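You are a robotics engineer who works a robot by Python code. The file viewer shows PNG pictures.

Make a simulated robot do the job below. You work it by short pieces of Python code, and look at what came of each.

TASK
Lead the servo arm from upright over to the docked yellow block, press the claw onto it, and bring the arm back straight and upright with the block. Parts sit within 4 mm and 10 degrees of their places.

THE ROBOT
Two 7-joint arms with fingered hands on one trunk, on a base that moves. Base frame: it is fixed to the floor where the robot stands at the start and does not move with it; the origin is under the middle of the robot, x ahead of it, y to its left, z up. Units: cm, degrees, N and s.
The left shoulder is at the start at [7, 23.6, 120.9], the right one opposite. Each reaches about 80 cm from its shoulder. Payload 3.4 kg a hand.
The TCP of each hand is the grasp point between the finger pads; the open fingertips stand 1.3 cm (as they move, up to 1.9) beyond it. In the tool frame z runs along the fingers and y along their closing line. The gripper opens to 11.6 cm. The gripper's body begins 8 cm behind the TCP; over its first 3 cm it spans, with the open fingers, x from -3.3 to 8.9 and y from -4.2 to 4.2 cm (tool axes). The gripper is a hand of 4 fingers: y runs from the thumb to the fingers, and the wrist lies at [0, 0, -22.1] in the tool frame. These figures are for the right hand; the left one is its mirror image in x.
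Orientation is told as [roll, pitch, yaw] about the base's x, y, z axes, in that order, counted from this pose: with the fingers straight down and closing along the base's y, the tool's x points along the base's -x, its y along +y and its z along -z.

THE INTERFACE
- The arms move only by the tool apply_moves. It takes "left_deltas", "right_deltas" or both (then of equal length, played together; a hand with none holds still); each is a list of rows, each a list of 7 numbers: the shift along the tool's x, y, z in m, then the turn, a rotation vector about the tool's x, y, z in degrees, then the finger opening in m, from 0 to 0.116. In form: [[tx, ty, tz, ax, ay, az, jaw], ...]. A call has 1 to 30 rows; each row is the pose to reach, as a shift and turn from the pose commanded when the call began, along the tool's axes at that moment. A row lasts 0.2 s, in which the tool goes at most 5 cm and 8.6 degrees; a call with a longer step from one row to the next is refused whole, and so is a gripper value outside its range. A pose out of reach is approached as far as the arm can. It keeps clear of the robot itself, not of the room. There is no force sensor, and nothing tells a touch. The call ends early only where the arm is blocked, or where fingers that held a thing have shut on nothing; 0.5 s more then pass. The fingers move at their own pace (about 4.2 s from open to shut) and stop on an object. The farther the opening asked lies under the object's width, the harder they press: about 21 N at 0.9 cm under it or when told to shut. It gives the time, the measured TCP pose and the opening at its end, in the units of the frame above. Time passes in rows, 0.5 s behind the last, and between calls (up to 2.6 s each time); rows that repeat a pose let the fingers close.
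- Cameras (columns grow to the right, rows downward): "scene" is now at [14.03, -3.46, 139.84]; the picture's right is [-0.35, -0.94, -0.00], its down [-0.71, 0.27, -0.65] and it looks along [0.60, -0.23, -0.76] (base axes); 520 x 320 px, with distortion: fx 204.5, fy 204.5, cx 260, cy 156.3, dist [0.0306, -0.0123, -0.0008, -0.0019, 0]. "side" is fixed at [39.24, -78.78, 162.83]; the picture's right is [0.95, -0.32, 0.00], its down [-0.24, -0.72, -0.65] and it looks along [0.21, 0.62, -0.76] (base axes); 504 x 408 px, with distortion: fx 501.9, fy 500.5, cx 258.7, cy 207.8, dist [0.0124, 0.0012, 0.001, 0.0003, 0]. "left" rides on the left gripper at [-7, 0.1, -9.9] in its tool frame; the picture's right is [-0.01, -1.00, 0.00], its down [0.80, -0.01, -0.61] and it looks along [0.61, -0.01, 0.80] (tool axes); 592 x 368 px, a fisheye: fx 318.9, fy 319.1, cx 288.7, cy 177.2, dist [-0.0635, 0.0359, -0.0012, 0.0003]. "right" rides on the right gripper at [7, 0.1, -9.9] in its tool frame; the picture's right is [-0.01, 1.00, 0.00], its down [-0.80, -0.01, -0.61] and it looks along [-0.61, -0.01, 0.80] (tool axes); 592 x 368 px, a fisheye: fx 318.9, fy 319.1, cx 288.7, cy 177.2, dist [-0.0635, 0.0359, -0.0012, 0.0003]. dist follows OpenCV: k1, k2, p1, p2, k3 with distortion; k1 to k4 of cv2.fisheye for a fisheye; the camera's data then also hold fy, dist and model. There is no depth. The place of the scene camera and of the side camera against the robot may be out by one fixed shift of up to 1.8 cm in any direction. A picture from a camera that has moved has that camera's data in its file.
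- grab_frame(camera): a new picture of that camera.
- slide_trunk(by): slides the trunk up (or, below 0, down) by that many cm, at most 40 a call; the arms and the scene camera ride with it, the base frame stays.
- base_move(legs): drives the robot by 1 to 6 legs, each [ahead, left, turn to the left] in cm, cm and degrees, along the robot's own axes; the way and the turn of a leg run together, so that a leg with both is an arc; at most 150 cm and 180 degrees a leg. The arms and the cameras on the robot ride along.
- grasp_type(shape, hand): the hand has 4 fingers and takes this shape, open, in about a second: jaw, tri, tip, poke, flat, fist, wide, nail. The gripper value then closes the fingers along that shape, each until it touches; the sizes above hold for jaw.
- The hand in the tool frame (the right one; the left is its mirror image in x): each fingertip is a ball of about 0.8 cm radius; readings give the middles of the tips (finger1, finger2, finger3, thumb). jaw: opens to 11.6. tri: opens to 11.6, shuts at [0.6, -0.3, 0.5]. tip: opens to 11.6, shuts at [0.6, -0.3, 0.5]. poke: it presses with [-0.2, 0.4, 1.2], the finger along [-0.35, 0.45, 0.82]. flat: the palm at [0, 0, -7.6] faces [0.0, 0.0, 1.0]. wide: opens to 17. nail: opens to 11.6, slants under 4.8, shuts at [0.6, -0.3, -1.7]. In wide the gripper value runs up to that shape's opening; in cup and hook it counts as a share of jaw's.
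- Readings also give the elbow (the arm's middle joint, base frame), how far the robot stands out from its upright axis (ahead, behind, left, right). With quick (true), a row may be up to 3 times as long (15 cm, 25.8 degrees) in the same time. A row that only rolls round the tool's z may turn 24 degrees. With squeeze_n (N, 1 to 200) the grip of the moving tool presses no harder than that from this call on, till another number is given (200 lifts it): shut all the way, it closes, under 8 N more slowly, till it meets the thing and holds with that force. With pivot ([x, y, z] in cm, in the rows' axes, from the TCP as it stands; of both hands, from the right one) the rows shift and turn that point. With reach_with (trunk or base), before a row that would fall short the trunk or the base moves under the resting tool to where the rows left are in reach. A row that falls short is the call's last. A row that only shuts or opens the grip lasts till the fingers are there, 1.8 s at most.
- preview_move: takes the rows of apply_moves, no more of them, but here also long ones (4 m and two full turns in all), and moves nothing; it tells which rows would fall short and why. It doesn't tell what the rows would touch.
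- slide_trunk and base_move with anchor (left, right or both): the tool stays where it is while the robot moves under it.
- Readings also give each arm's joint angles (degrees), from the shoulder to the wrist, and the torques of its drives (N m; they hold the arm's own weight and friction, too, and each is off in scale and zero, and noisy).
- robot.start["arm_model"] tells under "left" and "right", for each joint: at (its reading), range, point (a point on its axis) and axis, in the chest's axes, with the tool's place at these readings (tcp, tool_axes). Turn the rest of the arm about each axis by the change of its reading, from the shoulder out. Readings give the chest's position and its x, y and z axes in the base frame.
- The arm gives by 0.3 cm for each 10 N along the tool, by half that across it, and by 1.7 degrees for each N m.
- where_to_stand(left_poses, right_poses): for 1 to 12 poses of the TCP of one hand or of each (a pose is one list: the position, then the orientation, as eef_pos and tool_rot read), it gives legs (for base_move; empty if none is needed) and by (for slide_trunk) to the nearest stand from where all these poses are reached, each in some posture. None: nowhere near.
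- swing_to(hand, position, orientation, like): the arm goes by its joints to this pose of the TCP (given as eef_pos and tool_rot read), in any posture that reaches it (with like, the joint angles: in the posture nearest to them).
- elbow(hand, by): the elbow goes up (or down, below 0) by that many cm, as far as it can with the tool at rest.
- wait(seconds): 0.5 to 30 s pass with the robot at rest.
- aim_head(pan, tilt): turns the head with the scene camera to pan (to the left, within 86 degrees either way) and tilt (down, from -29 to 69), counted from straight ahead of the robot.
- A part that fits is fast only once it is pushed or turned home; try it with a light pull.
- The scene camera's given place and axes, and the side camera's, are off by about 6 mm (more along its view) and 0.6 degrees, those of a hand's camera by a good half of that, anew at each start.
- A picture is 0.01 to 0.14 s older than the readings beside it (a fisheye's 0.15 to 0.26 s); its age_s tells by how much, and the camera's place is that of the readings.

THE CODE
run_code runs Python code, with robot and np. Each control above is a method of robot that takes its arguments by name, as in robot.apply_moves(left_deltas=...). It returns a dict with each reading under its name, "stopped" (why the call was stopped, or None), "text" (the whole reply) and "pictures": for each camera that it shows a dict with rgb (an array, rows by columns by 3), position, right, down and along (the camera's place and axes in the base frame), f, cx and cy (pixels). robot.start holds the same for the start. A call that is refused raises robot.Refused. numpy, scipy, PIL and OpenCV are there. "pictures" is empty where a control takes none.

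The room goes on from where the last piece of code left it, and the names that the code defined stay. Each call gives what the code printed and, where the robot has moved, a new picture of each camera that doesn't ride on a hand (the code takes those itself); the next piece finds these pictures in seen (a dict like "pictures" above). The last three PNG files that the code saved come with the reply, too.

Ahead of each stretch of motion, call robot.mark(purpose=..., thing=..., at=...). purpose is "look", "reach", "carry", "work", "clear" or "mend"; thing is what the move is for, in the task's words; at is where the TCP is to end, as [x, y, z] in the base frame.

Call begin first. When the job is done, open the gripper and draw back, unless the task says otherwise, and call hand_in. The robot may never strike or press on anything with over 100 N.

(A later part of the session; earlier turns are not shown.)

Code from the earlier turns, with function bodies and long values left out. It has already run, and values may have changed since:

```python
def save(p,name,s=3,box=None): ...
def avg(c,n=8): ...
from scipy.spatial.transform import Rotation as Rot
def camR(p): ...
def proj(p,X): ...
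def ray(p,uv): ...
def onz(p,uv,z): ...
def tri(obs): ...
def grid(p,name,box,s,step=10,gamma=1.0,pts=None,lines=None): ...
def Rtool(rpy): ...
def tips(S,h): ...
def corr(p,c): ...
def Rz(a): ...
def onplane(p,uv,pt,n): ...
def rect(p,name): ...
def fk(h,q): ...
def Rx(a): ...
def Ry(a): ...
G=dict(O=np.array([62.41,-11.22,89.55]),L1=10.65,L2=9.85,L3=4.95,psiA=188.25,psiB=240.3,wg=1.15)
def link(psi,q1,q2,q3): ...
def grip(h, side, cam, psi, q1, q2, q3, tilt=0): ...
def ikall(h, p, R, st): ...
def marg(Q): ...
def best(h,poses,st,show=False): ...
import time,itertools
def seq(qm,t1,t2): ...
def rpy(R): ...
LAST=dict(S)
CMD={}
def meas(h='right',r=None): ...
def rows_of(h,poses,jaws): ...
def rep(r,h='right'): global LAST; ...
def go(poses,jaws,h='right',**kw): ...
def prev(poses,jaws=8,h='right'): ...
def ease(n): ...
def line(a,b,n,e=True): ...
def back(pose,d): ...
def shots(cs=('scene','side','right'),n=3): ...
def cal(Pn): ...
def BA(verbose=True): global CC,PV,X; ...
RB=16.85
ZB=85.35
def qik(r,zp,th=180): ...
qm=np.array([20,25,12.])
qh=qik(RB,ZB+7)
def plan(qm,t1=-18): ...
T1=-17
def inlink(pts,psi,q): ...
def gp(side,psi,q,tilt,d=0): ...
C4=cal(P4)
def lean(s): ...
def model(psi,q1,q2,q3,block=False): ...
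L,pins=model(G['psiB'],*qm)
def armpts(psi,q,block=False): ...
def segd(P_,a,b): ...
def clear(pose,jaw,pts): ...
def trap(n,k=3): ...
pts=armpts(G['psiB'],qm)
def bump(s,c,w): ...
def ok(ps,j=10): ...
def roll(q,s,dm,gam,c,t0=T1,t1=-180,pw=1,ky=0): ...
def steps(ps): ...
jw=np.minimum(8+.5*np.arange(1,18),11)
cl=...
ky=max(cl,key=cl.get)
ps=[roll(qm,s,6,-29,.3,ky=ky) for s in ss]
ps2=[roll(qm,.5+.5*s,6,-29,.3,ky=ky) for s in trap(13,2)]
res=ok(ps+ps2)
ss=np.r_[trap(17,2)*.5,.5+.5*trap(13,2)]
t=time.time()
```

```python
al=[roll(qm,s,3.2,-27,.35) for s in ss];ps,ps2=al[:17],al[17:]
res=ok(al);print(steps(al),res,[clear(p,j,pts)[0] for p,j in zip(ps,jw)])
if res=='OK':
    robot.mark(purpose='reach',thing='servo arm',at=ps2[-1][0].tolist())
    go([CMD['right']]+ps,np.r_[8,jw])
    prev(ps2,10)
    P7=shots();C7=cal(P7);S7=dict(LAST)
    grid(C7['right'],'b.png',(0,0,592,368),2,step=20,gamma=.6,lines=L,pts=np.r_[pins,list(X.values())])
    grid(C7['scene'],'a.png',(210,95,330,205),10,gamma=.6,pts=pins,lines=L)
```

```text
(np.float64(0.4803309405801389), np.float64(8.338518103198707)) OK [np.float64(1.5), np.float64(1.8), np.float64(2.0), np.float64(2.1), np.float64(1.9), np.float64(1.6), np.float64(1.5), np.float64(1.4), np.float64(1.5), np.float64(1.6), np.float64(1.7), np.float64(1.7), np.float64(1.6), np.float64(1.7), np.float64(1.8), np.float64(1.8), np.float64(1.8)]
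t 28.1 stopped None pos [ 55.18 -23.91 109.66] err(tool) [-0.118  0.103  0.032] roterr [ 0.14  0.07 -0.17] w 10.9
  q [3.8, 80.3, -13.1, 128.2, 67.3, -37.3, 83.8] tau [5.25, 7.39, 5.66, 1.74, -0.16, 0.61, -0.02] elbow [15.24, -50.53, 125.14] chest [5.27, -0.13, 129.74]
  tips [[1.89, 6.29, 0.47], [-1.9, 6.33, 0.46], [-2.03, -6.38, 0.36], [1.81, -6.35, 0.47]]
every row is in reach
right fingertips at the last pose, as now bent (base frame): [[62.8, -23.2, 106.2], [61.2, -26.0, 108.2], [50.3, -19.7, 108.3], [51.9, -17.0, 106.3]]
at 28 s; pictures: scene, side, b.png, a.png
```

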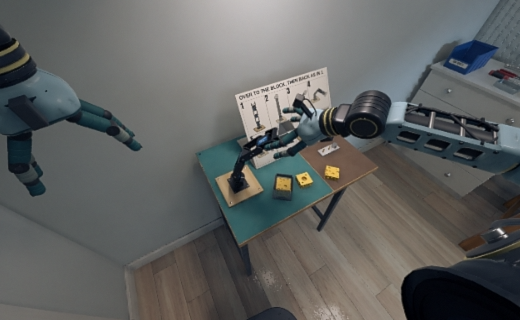

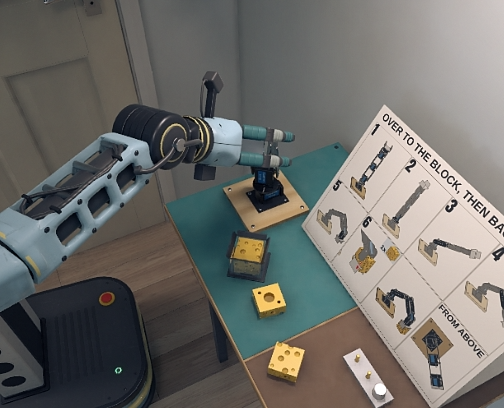

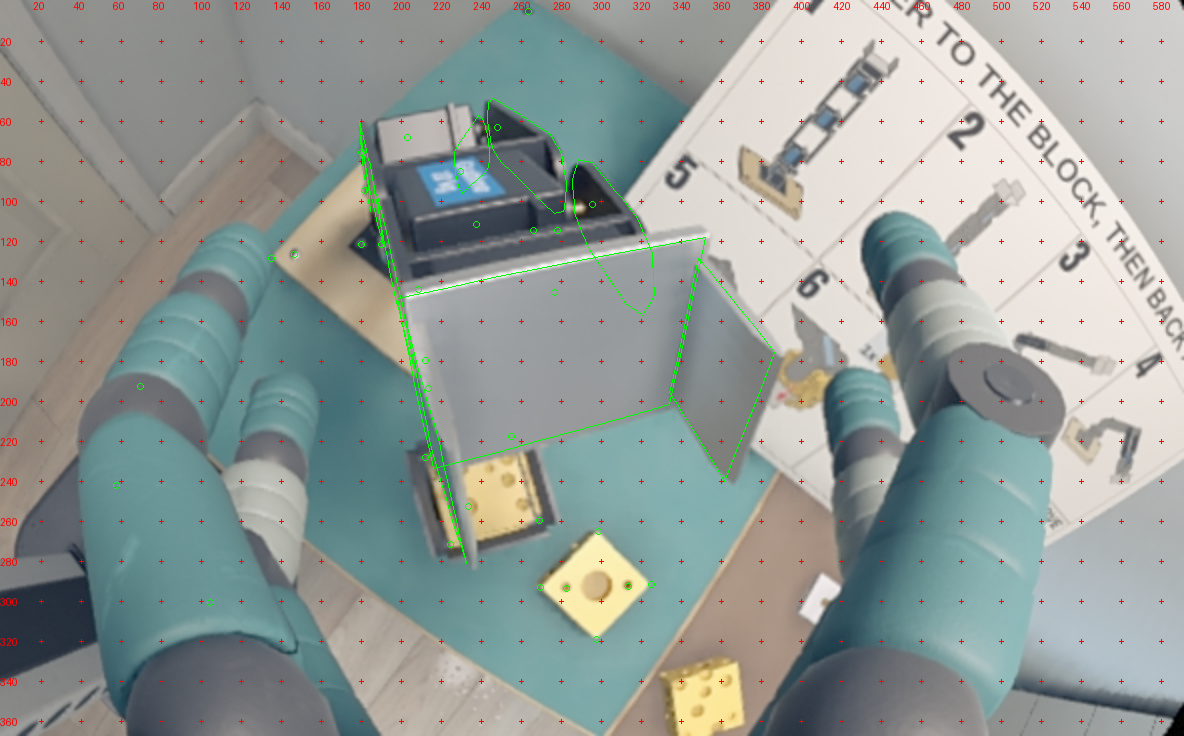

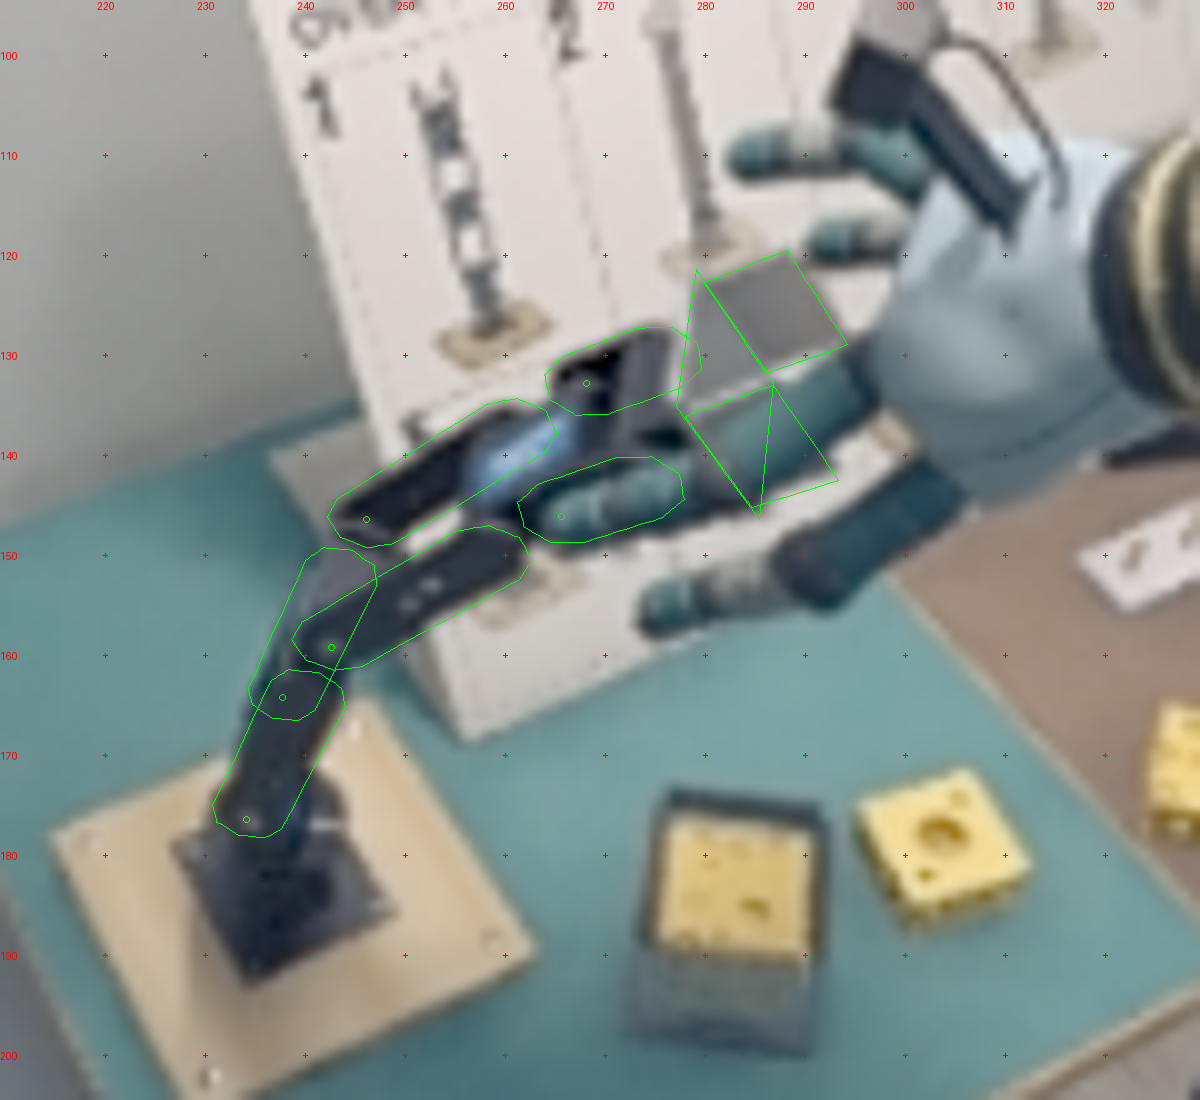

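```python
ps2=[]
for s in trap(14,2):
    G['wg']=1.25-.13*s;ps2.append(roll(qm,.5+.5*s,3.2,-27,.35))
j2=np.r_[[11]*6,np.linspace(10.6,7.3,8)]
print(steps(ps2),[float(clear(p,j-.5,pts)[0]) for p,j in zip(ps2,j2)])
if ok(ps2)=='OK':
    robot.mark(purpose='reach',thing='servo arm',at=ps2[-1][0].tolist())
    go(ps2,j2)
    P8=shots();C8=cal(P8);S8=dict(LAST)
    print(inlink(tips(LAST,'right'),G['psiB'],qm))
    grid(C8['right'],'b.png',(120,0,460,368),4,step=20,gamma=.6,lines=L,pts=np.r_[pins,list(X.values()),tips(LAST,'right')])
    grid(C8['scene'],'a.png',(210,95,330,205),10,gamma=.6,pts=pins,lines=L)
    grid(C8['side'],'c.png',(180,70,330,280),6,gamma=.7,pts=pins,lines=L)
```

```text
(np.float64(0.45123262718713997), np.float64(7.650080040435471)) [1.7, 1.9, 1.9, 2.0, 2.0, 2.1, 2.3, 2.1, 1.9, 1.7, 1.4, 1.2, 0.9, 0.7]
t 31.4 stopped None pos [ 56.75 -21.15 107.6 ] err(tool) [-0.03   0.094  0.067] roterr [ 0.2  -0.2  -0.15] w 7.25
  q [90.2, 18.7, -96.8, 63.1, 83.7, -115.7, 72.3] tau [12.04, 0.6, 5.0, 0.32, -0.2, -0.35, -0.01] elbow [38.75, -29.65, 129.22] chest [5.55, 0.03, 129.68]
  tips [[1.92, 4.41, 0.54], [-1.93, 4.43, 0.49], [-1.94, -4.37, 0.31], [1.8, -4.46, 0.38]]
[[ 0.129  4.497 -0.78 ]
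 [ 0.066  4.527  3.07 ]
 [-0.146 -4.272  3.102]
 [-0.063 -4.372 -0.637]]
at 31 s; pictures: scene, side, b.png, a.png, c.png
```

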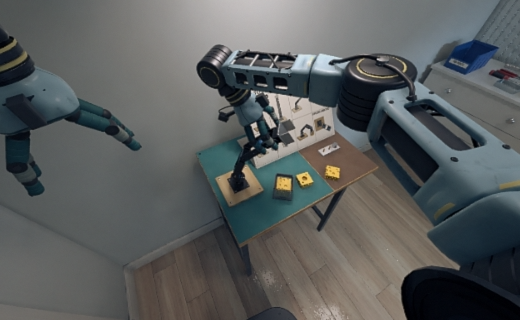

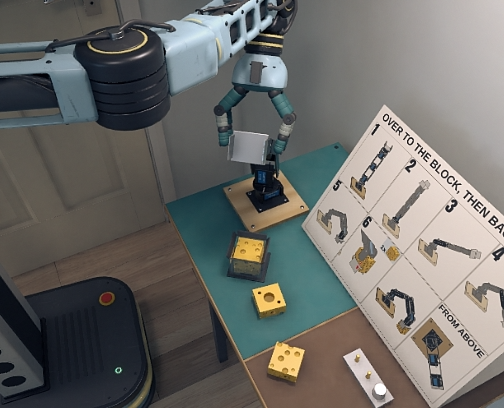

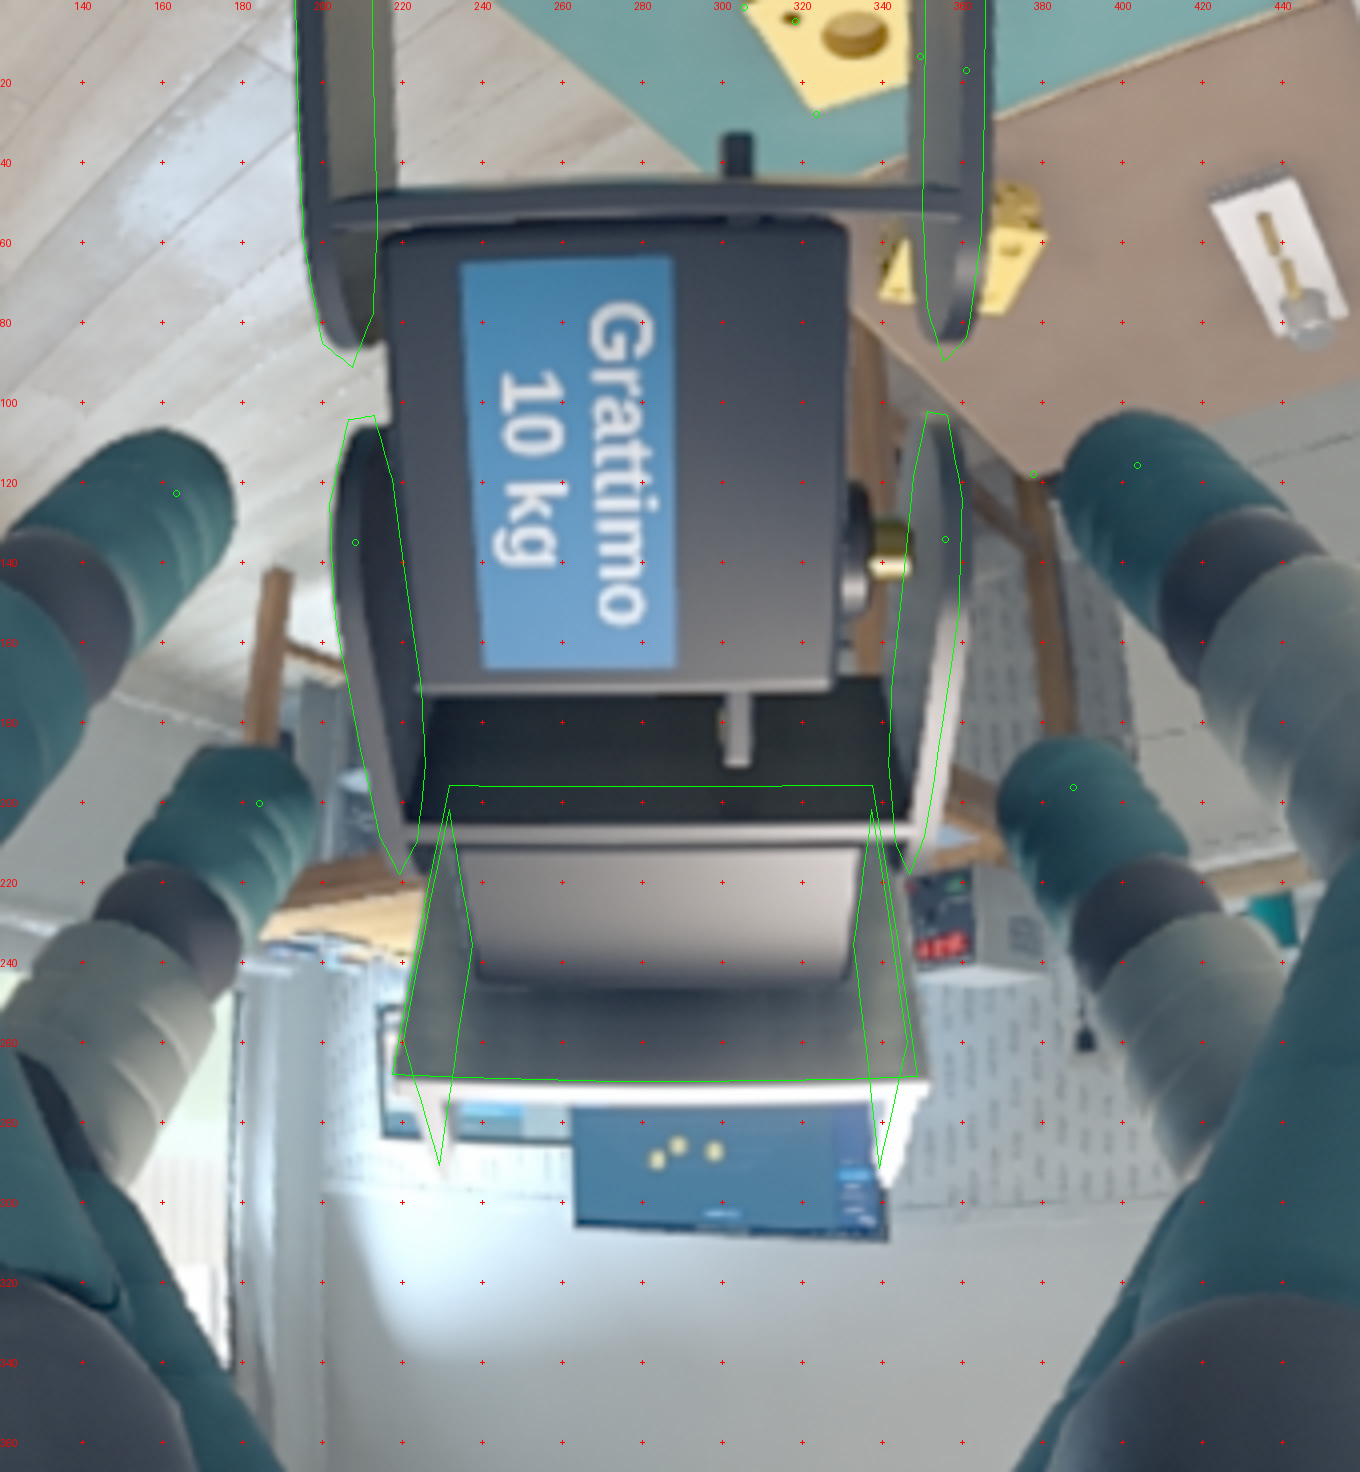

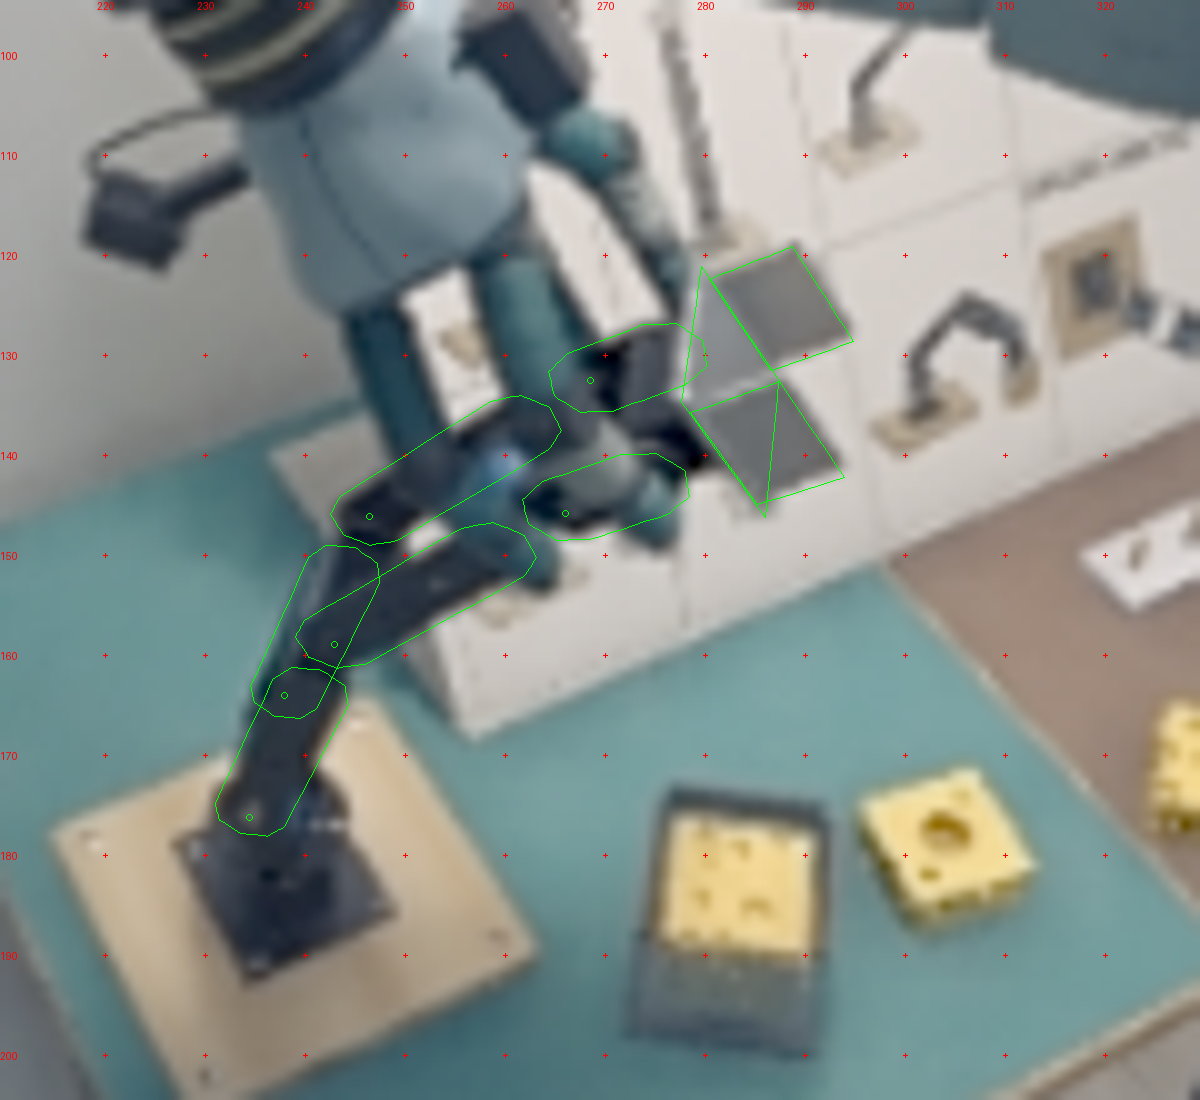

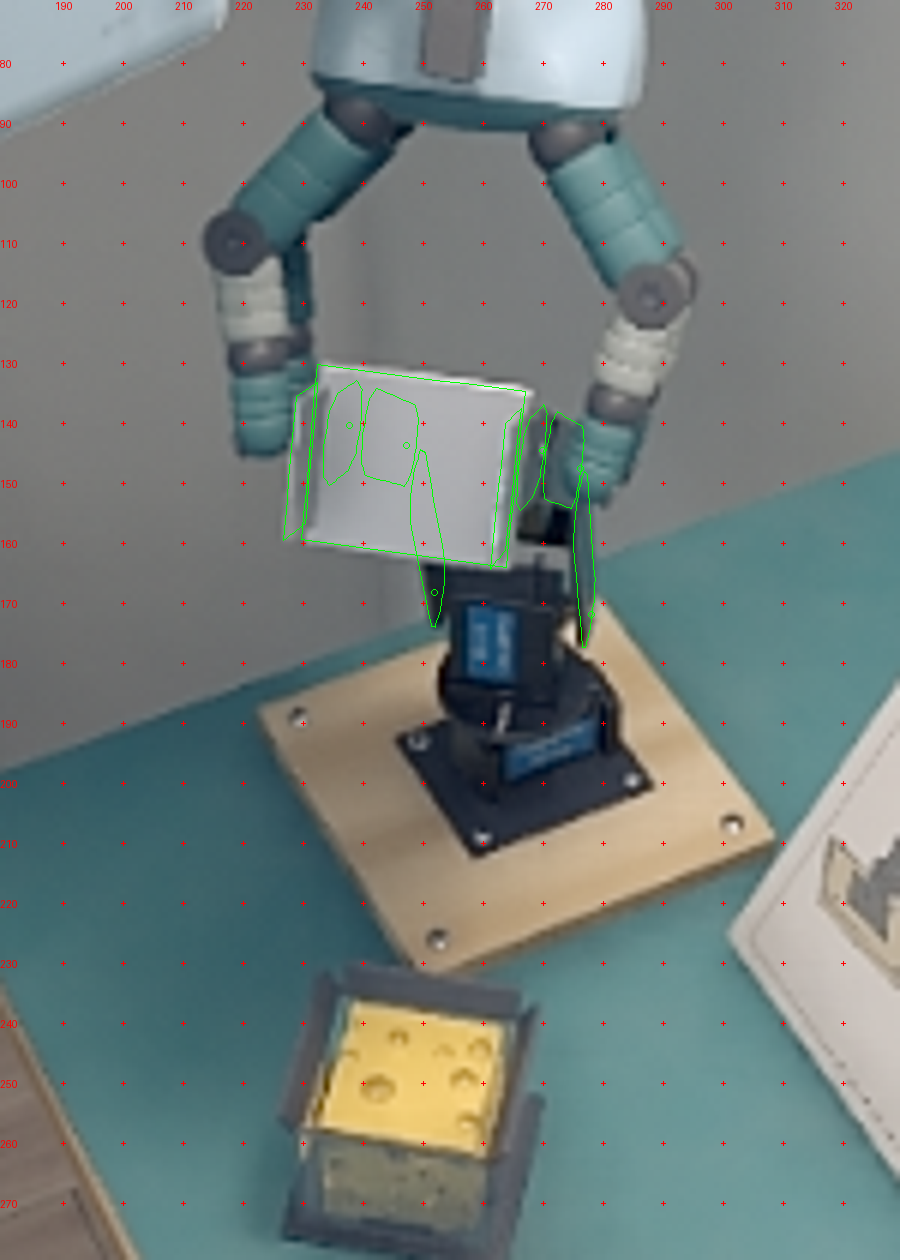

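```python
robot.mark(purpose='reach',thing='servo arm',at=CMD['right'][0].tolist())
go([CMD['right']]*2,4.0)
P9=shots();C9=cal(P9);S9=dict(LAST)
print(inlink(tips(LAST,'right'),G['psiB'],qm))
grid(C9['right'],'b.png',(120,0,460,368),4,step=20,gamma=.6,lines=L,pts=np.r_[pins,tips(LAST,'right')])
qv=qik(RB,ZB+4.3)
qs=[qm+(qv-qm)*s for s in trap(26,5)]
ps=[gp(1,G['psiB'],q,0) for q in qs];print(steps(ps),ok(ps))
for q in qs[-10:]:
    A=armpts(G['psiB'],q);rr=np.linalg.norm((A-G['O'])[:,:2],axis=1);print(q,A[rr>12][:,2].min())
```

```text
t 33.0 stopped None pos [ 56.85 -21.08 107.57] err(tool) [0.079 0.145 0.032] roterr [ 0.05 -0.   -0.23] w 4.71
  q [90.1, 18.8, -96.7, 63.3, 83.6, -115.7, 72.3] tau [13.26, 0.11, 4.97, -0.07, -0.33, -0.46, -0.01] elbow [38.83, -29.76, 128.9] chest [5.54, 0.03, 129.68]
  tips [[1.86, 3.21, 0.5], [-1.88, 3.17, 0.52], [-1.91, -3.14, 0.4], [1.8, -2.99, 0.29]]
[[ 0.034  3.347 -0.832]
 [ 0.054  3.323  2.908]
 [-0.071 -2.987  2.964]
 [-0.181 -2.852 -0.747]]
(np.float64(0.815584999947814), np.float64(5.857142857142886)) OK
[36.892 50.159 54.878] 91.34827054166246
[38.057 51.894 57.835] 90.47655595630327
[39.222 53.629 60.792] 89.68070335612936
[40.387 55.364 63.749] 88.96376579839334
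[41.552 57.099 66.706] 88.32794817220552
[42.523 58.545 69.17 ] 87.861062569758
[43.3   59.701 71.142] 87.52902577959584
[43.882 60.569 72.62 ] 87.30418557531782
[44.271 61.147 73.606] 87.16577365605893
[44.465 61.436 74.099] 87.1
at 33 s; pictures: scene, side, b.png
```

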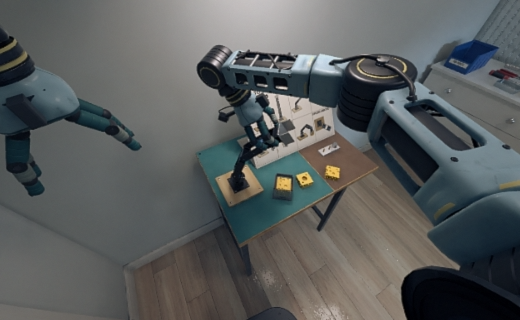

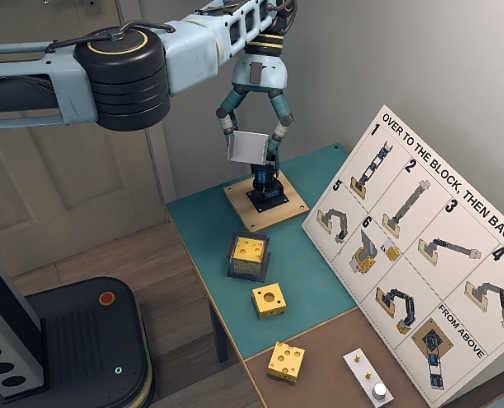

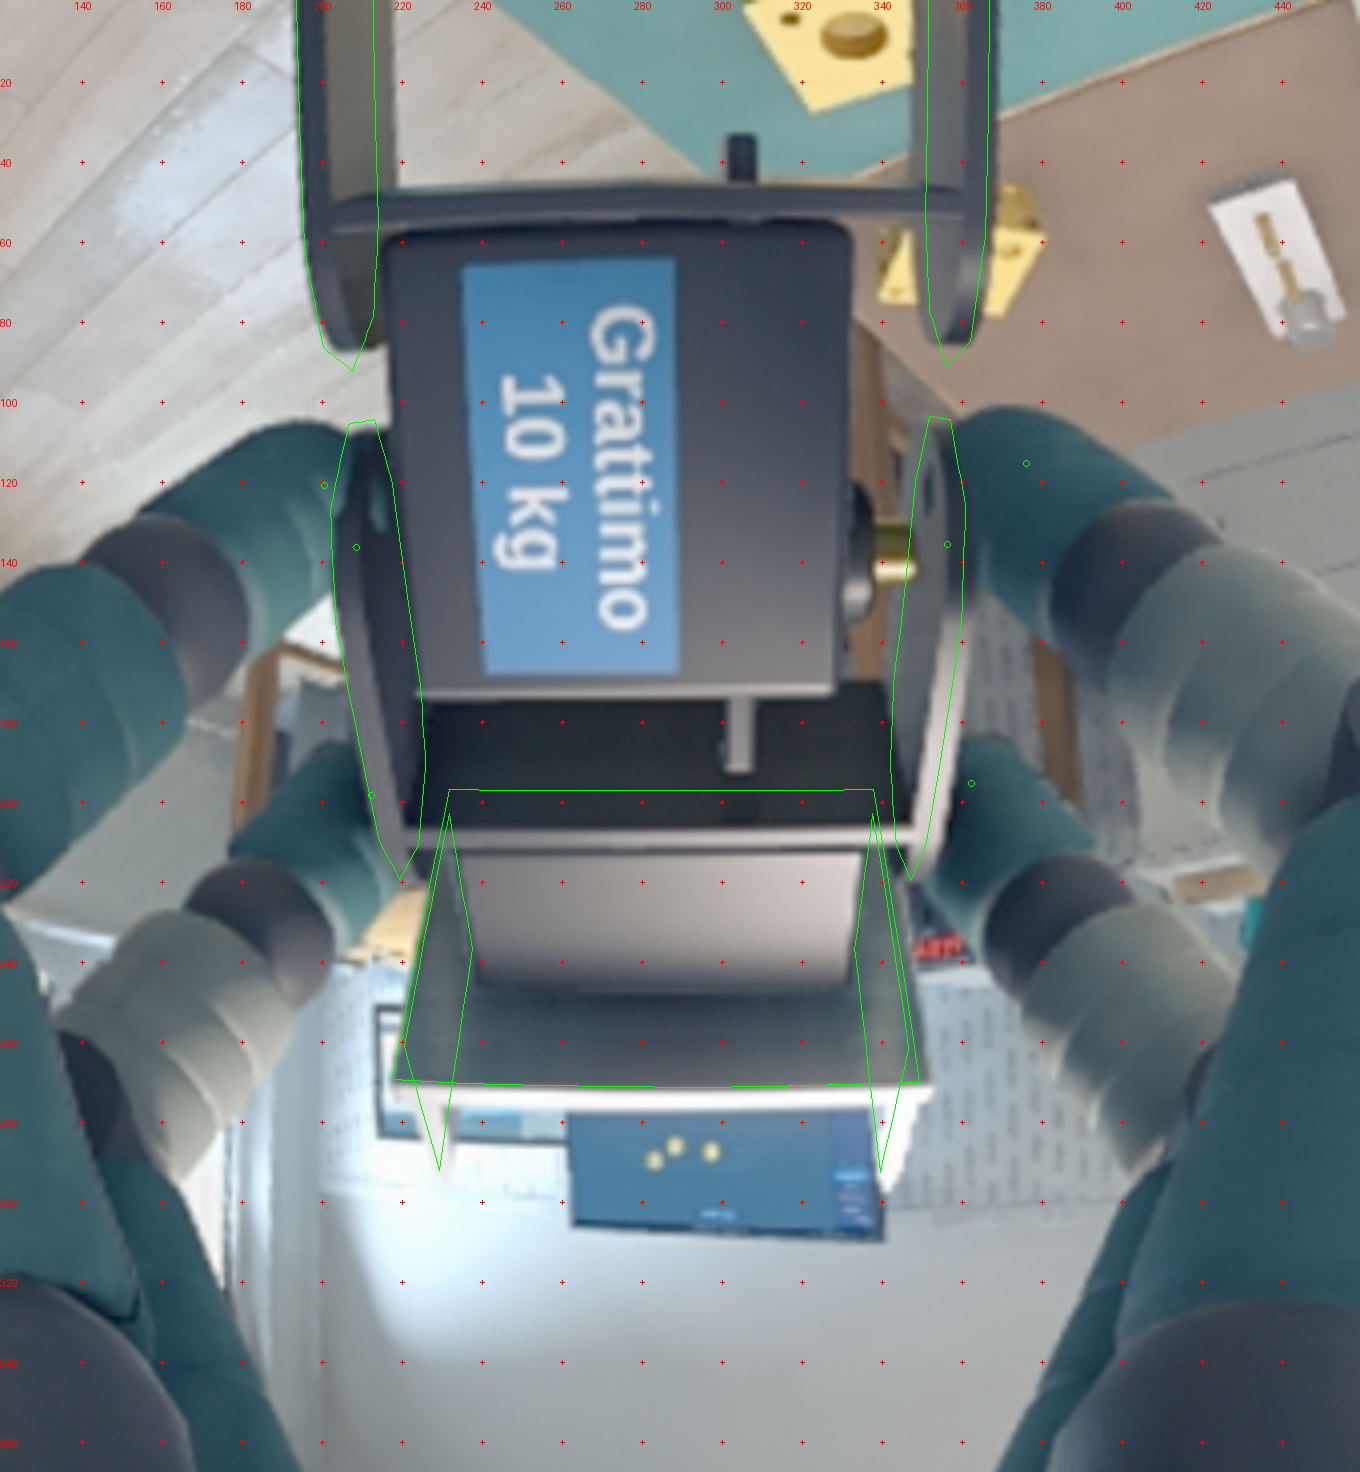

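```python
qv=qik(RB,ZB+4.5)
ps=[gp(1,G['psiB'],qm+(qv-qm)*s,0) for s in trap(26,5)]
robot.mark(purpose='carry',thing='servo arm',at=ps[-1][0].tolist())
go(ps,4.0)
P10=shots();C10=cal(P10);S10=dict(LAST)
L,pins=model(G['psiB'],*qv);BL=[(X[a],X[b]) for a,b in ['AB','BC','CD','DA']]
grid(C10['right'],'b.png',(170,80,410,368),5,step=10,gamma=.6,lines=L+BL,pts=np.r_[pins,list(X.values())])
grid(C10['scene'],'a.png',(220,130,330,215),12,gamma=.6,lines=L+BL)
grid(C10['side'],'c.png',(170,150,320,340),7,gamma=.7,pts=pins,lines=L[:0]+BL)
```

```text
t 39.0 stopped None pos [ 53.64 -26.44  93.75] err(tool) [ 0.07   0.032 -0.069] roterr [ 0.28 -0.39 -0.08] w 4.72
  q [8.6, 47.6, -30.6, 63.7, 160.3, -65.7, -34.3] tau [5.14, 7.73, 3.63, 2.49, 0.58, -0.27, 0.02] elbow [17.41, -42.76, 110.95] chest [5.23, 0.0, 129.81]
  tips [[1.86, 3.21, 0.5], [-1.88, 3.17, 0.52], [-1.91, -3.14, 0.4], [1.79, -3.12, 0.39]]
at 39 s; pictures: scene, side, b.png, a.png, c.png
```

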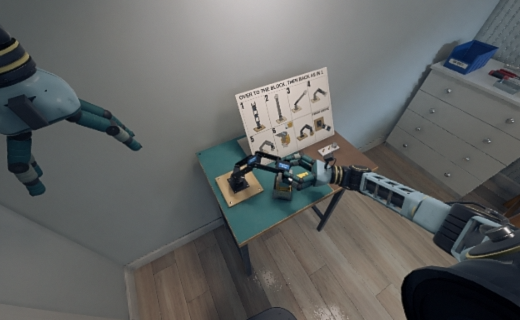

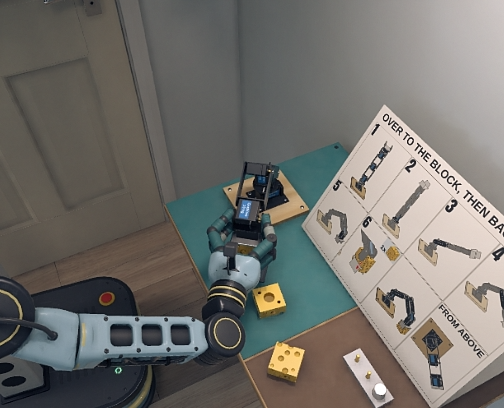

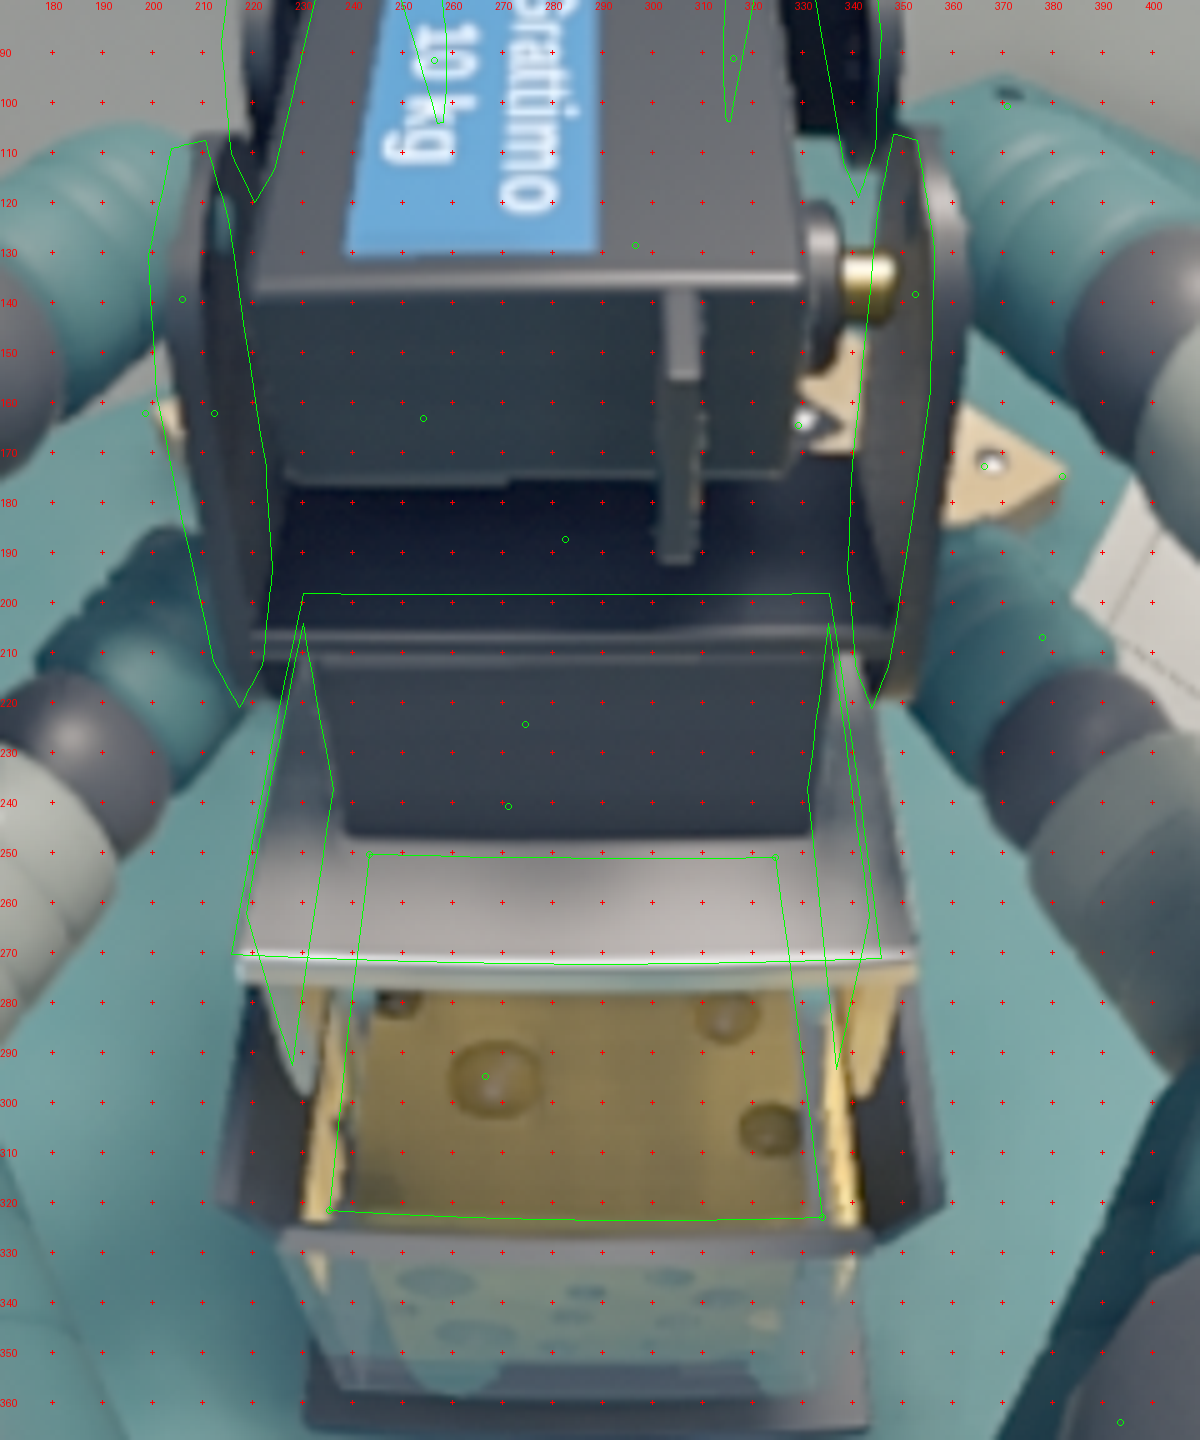

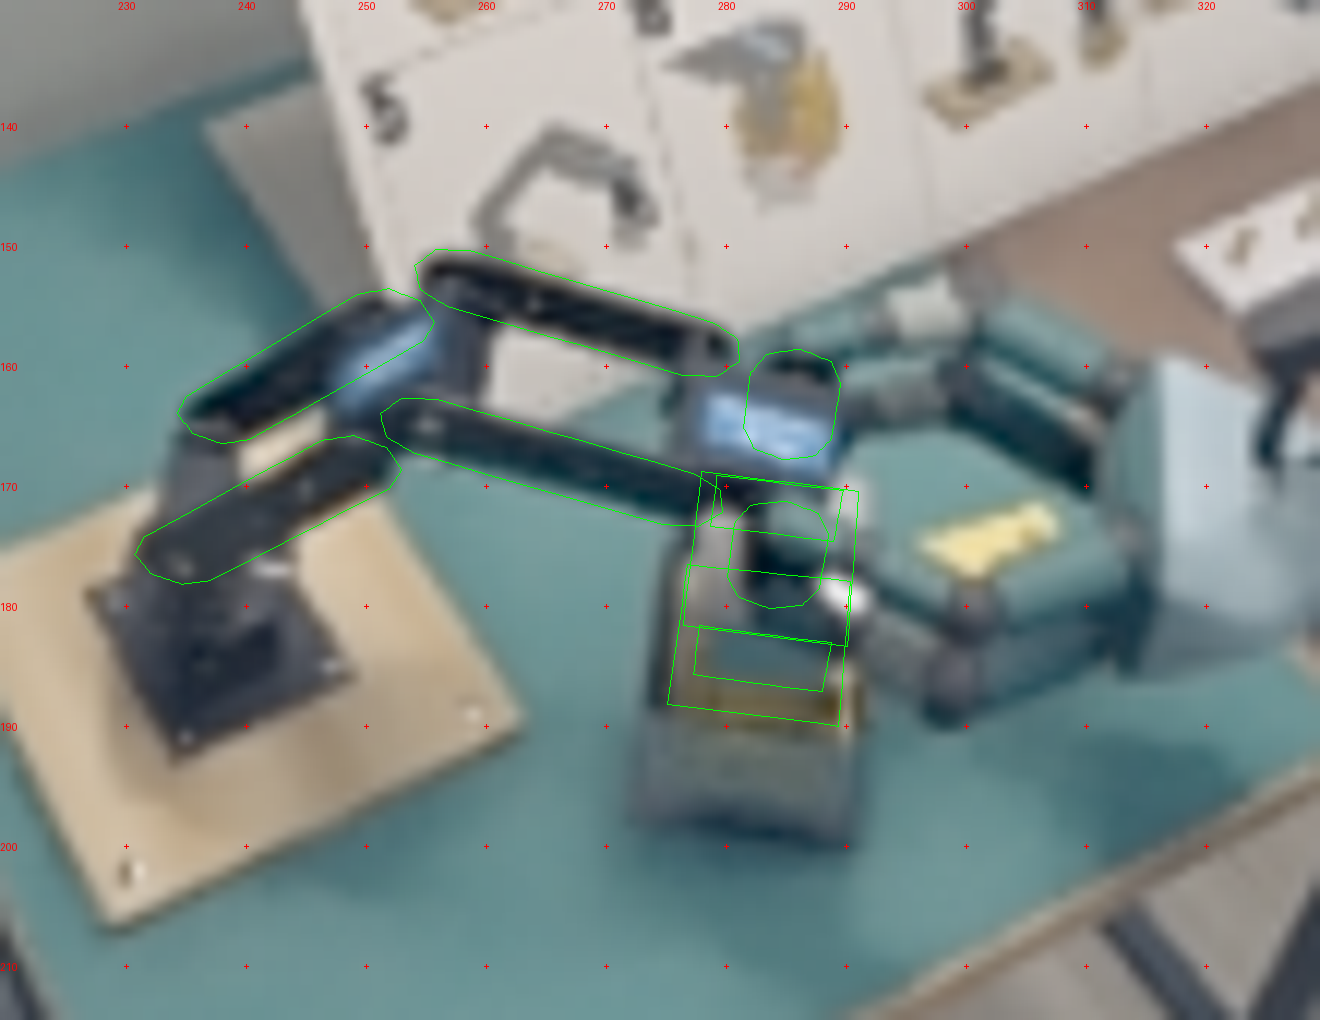

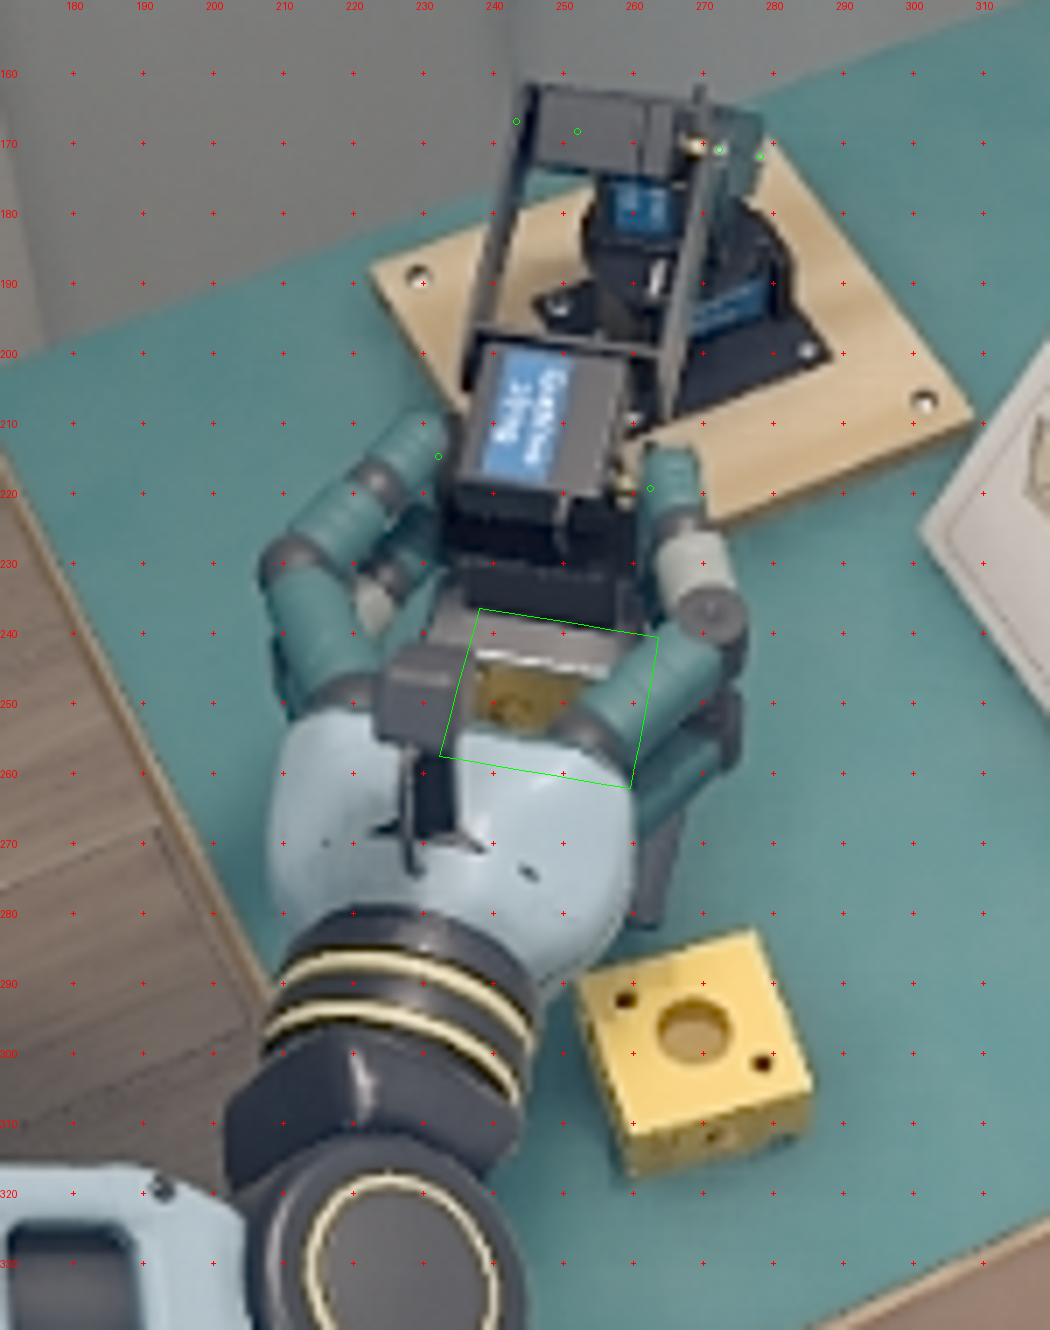

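```python
grid(C10['right'],'a.png',(200,240,370,368),9,gamma=.6)
grid(C7['right'],'b.png',(170,90,400,325),6,gamma=.8)
grid(C4['right'],'c.png',(130,20,420,200),5,gamma=.9)
```

```text
at 39 s; pictures: a.png, b.png, c.png
```

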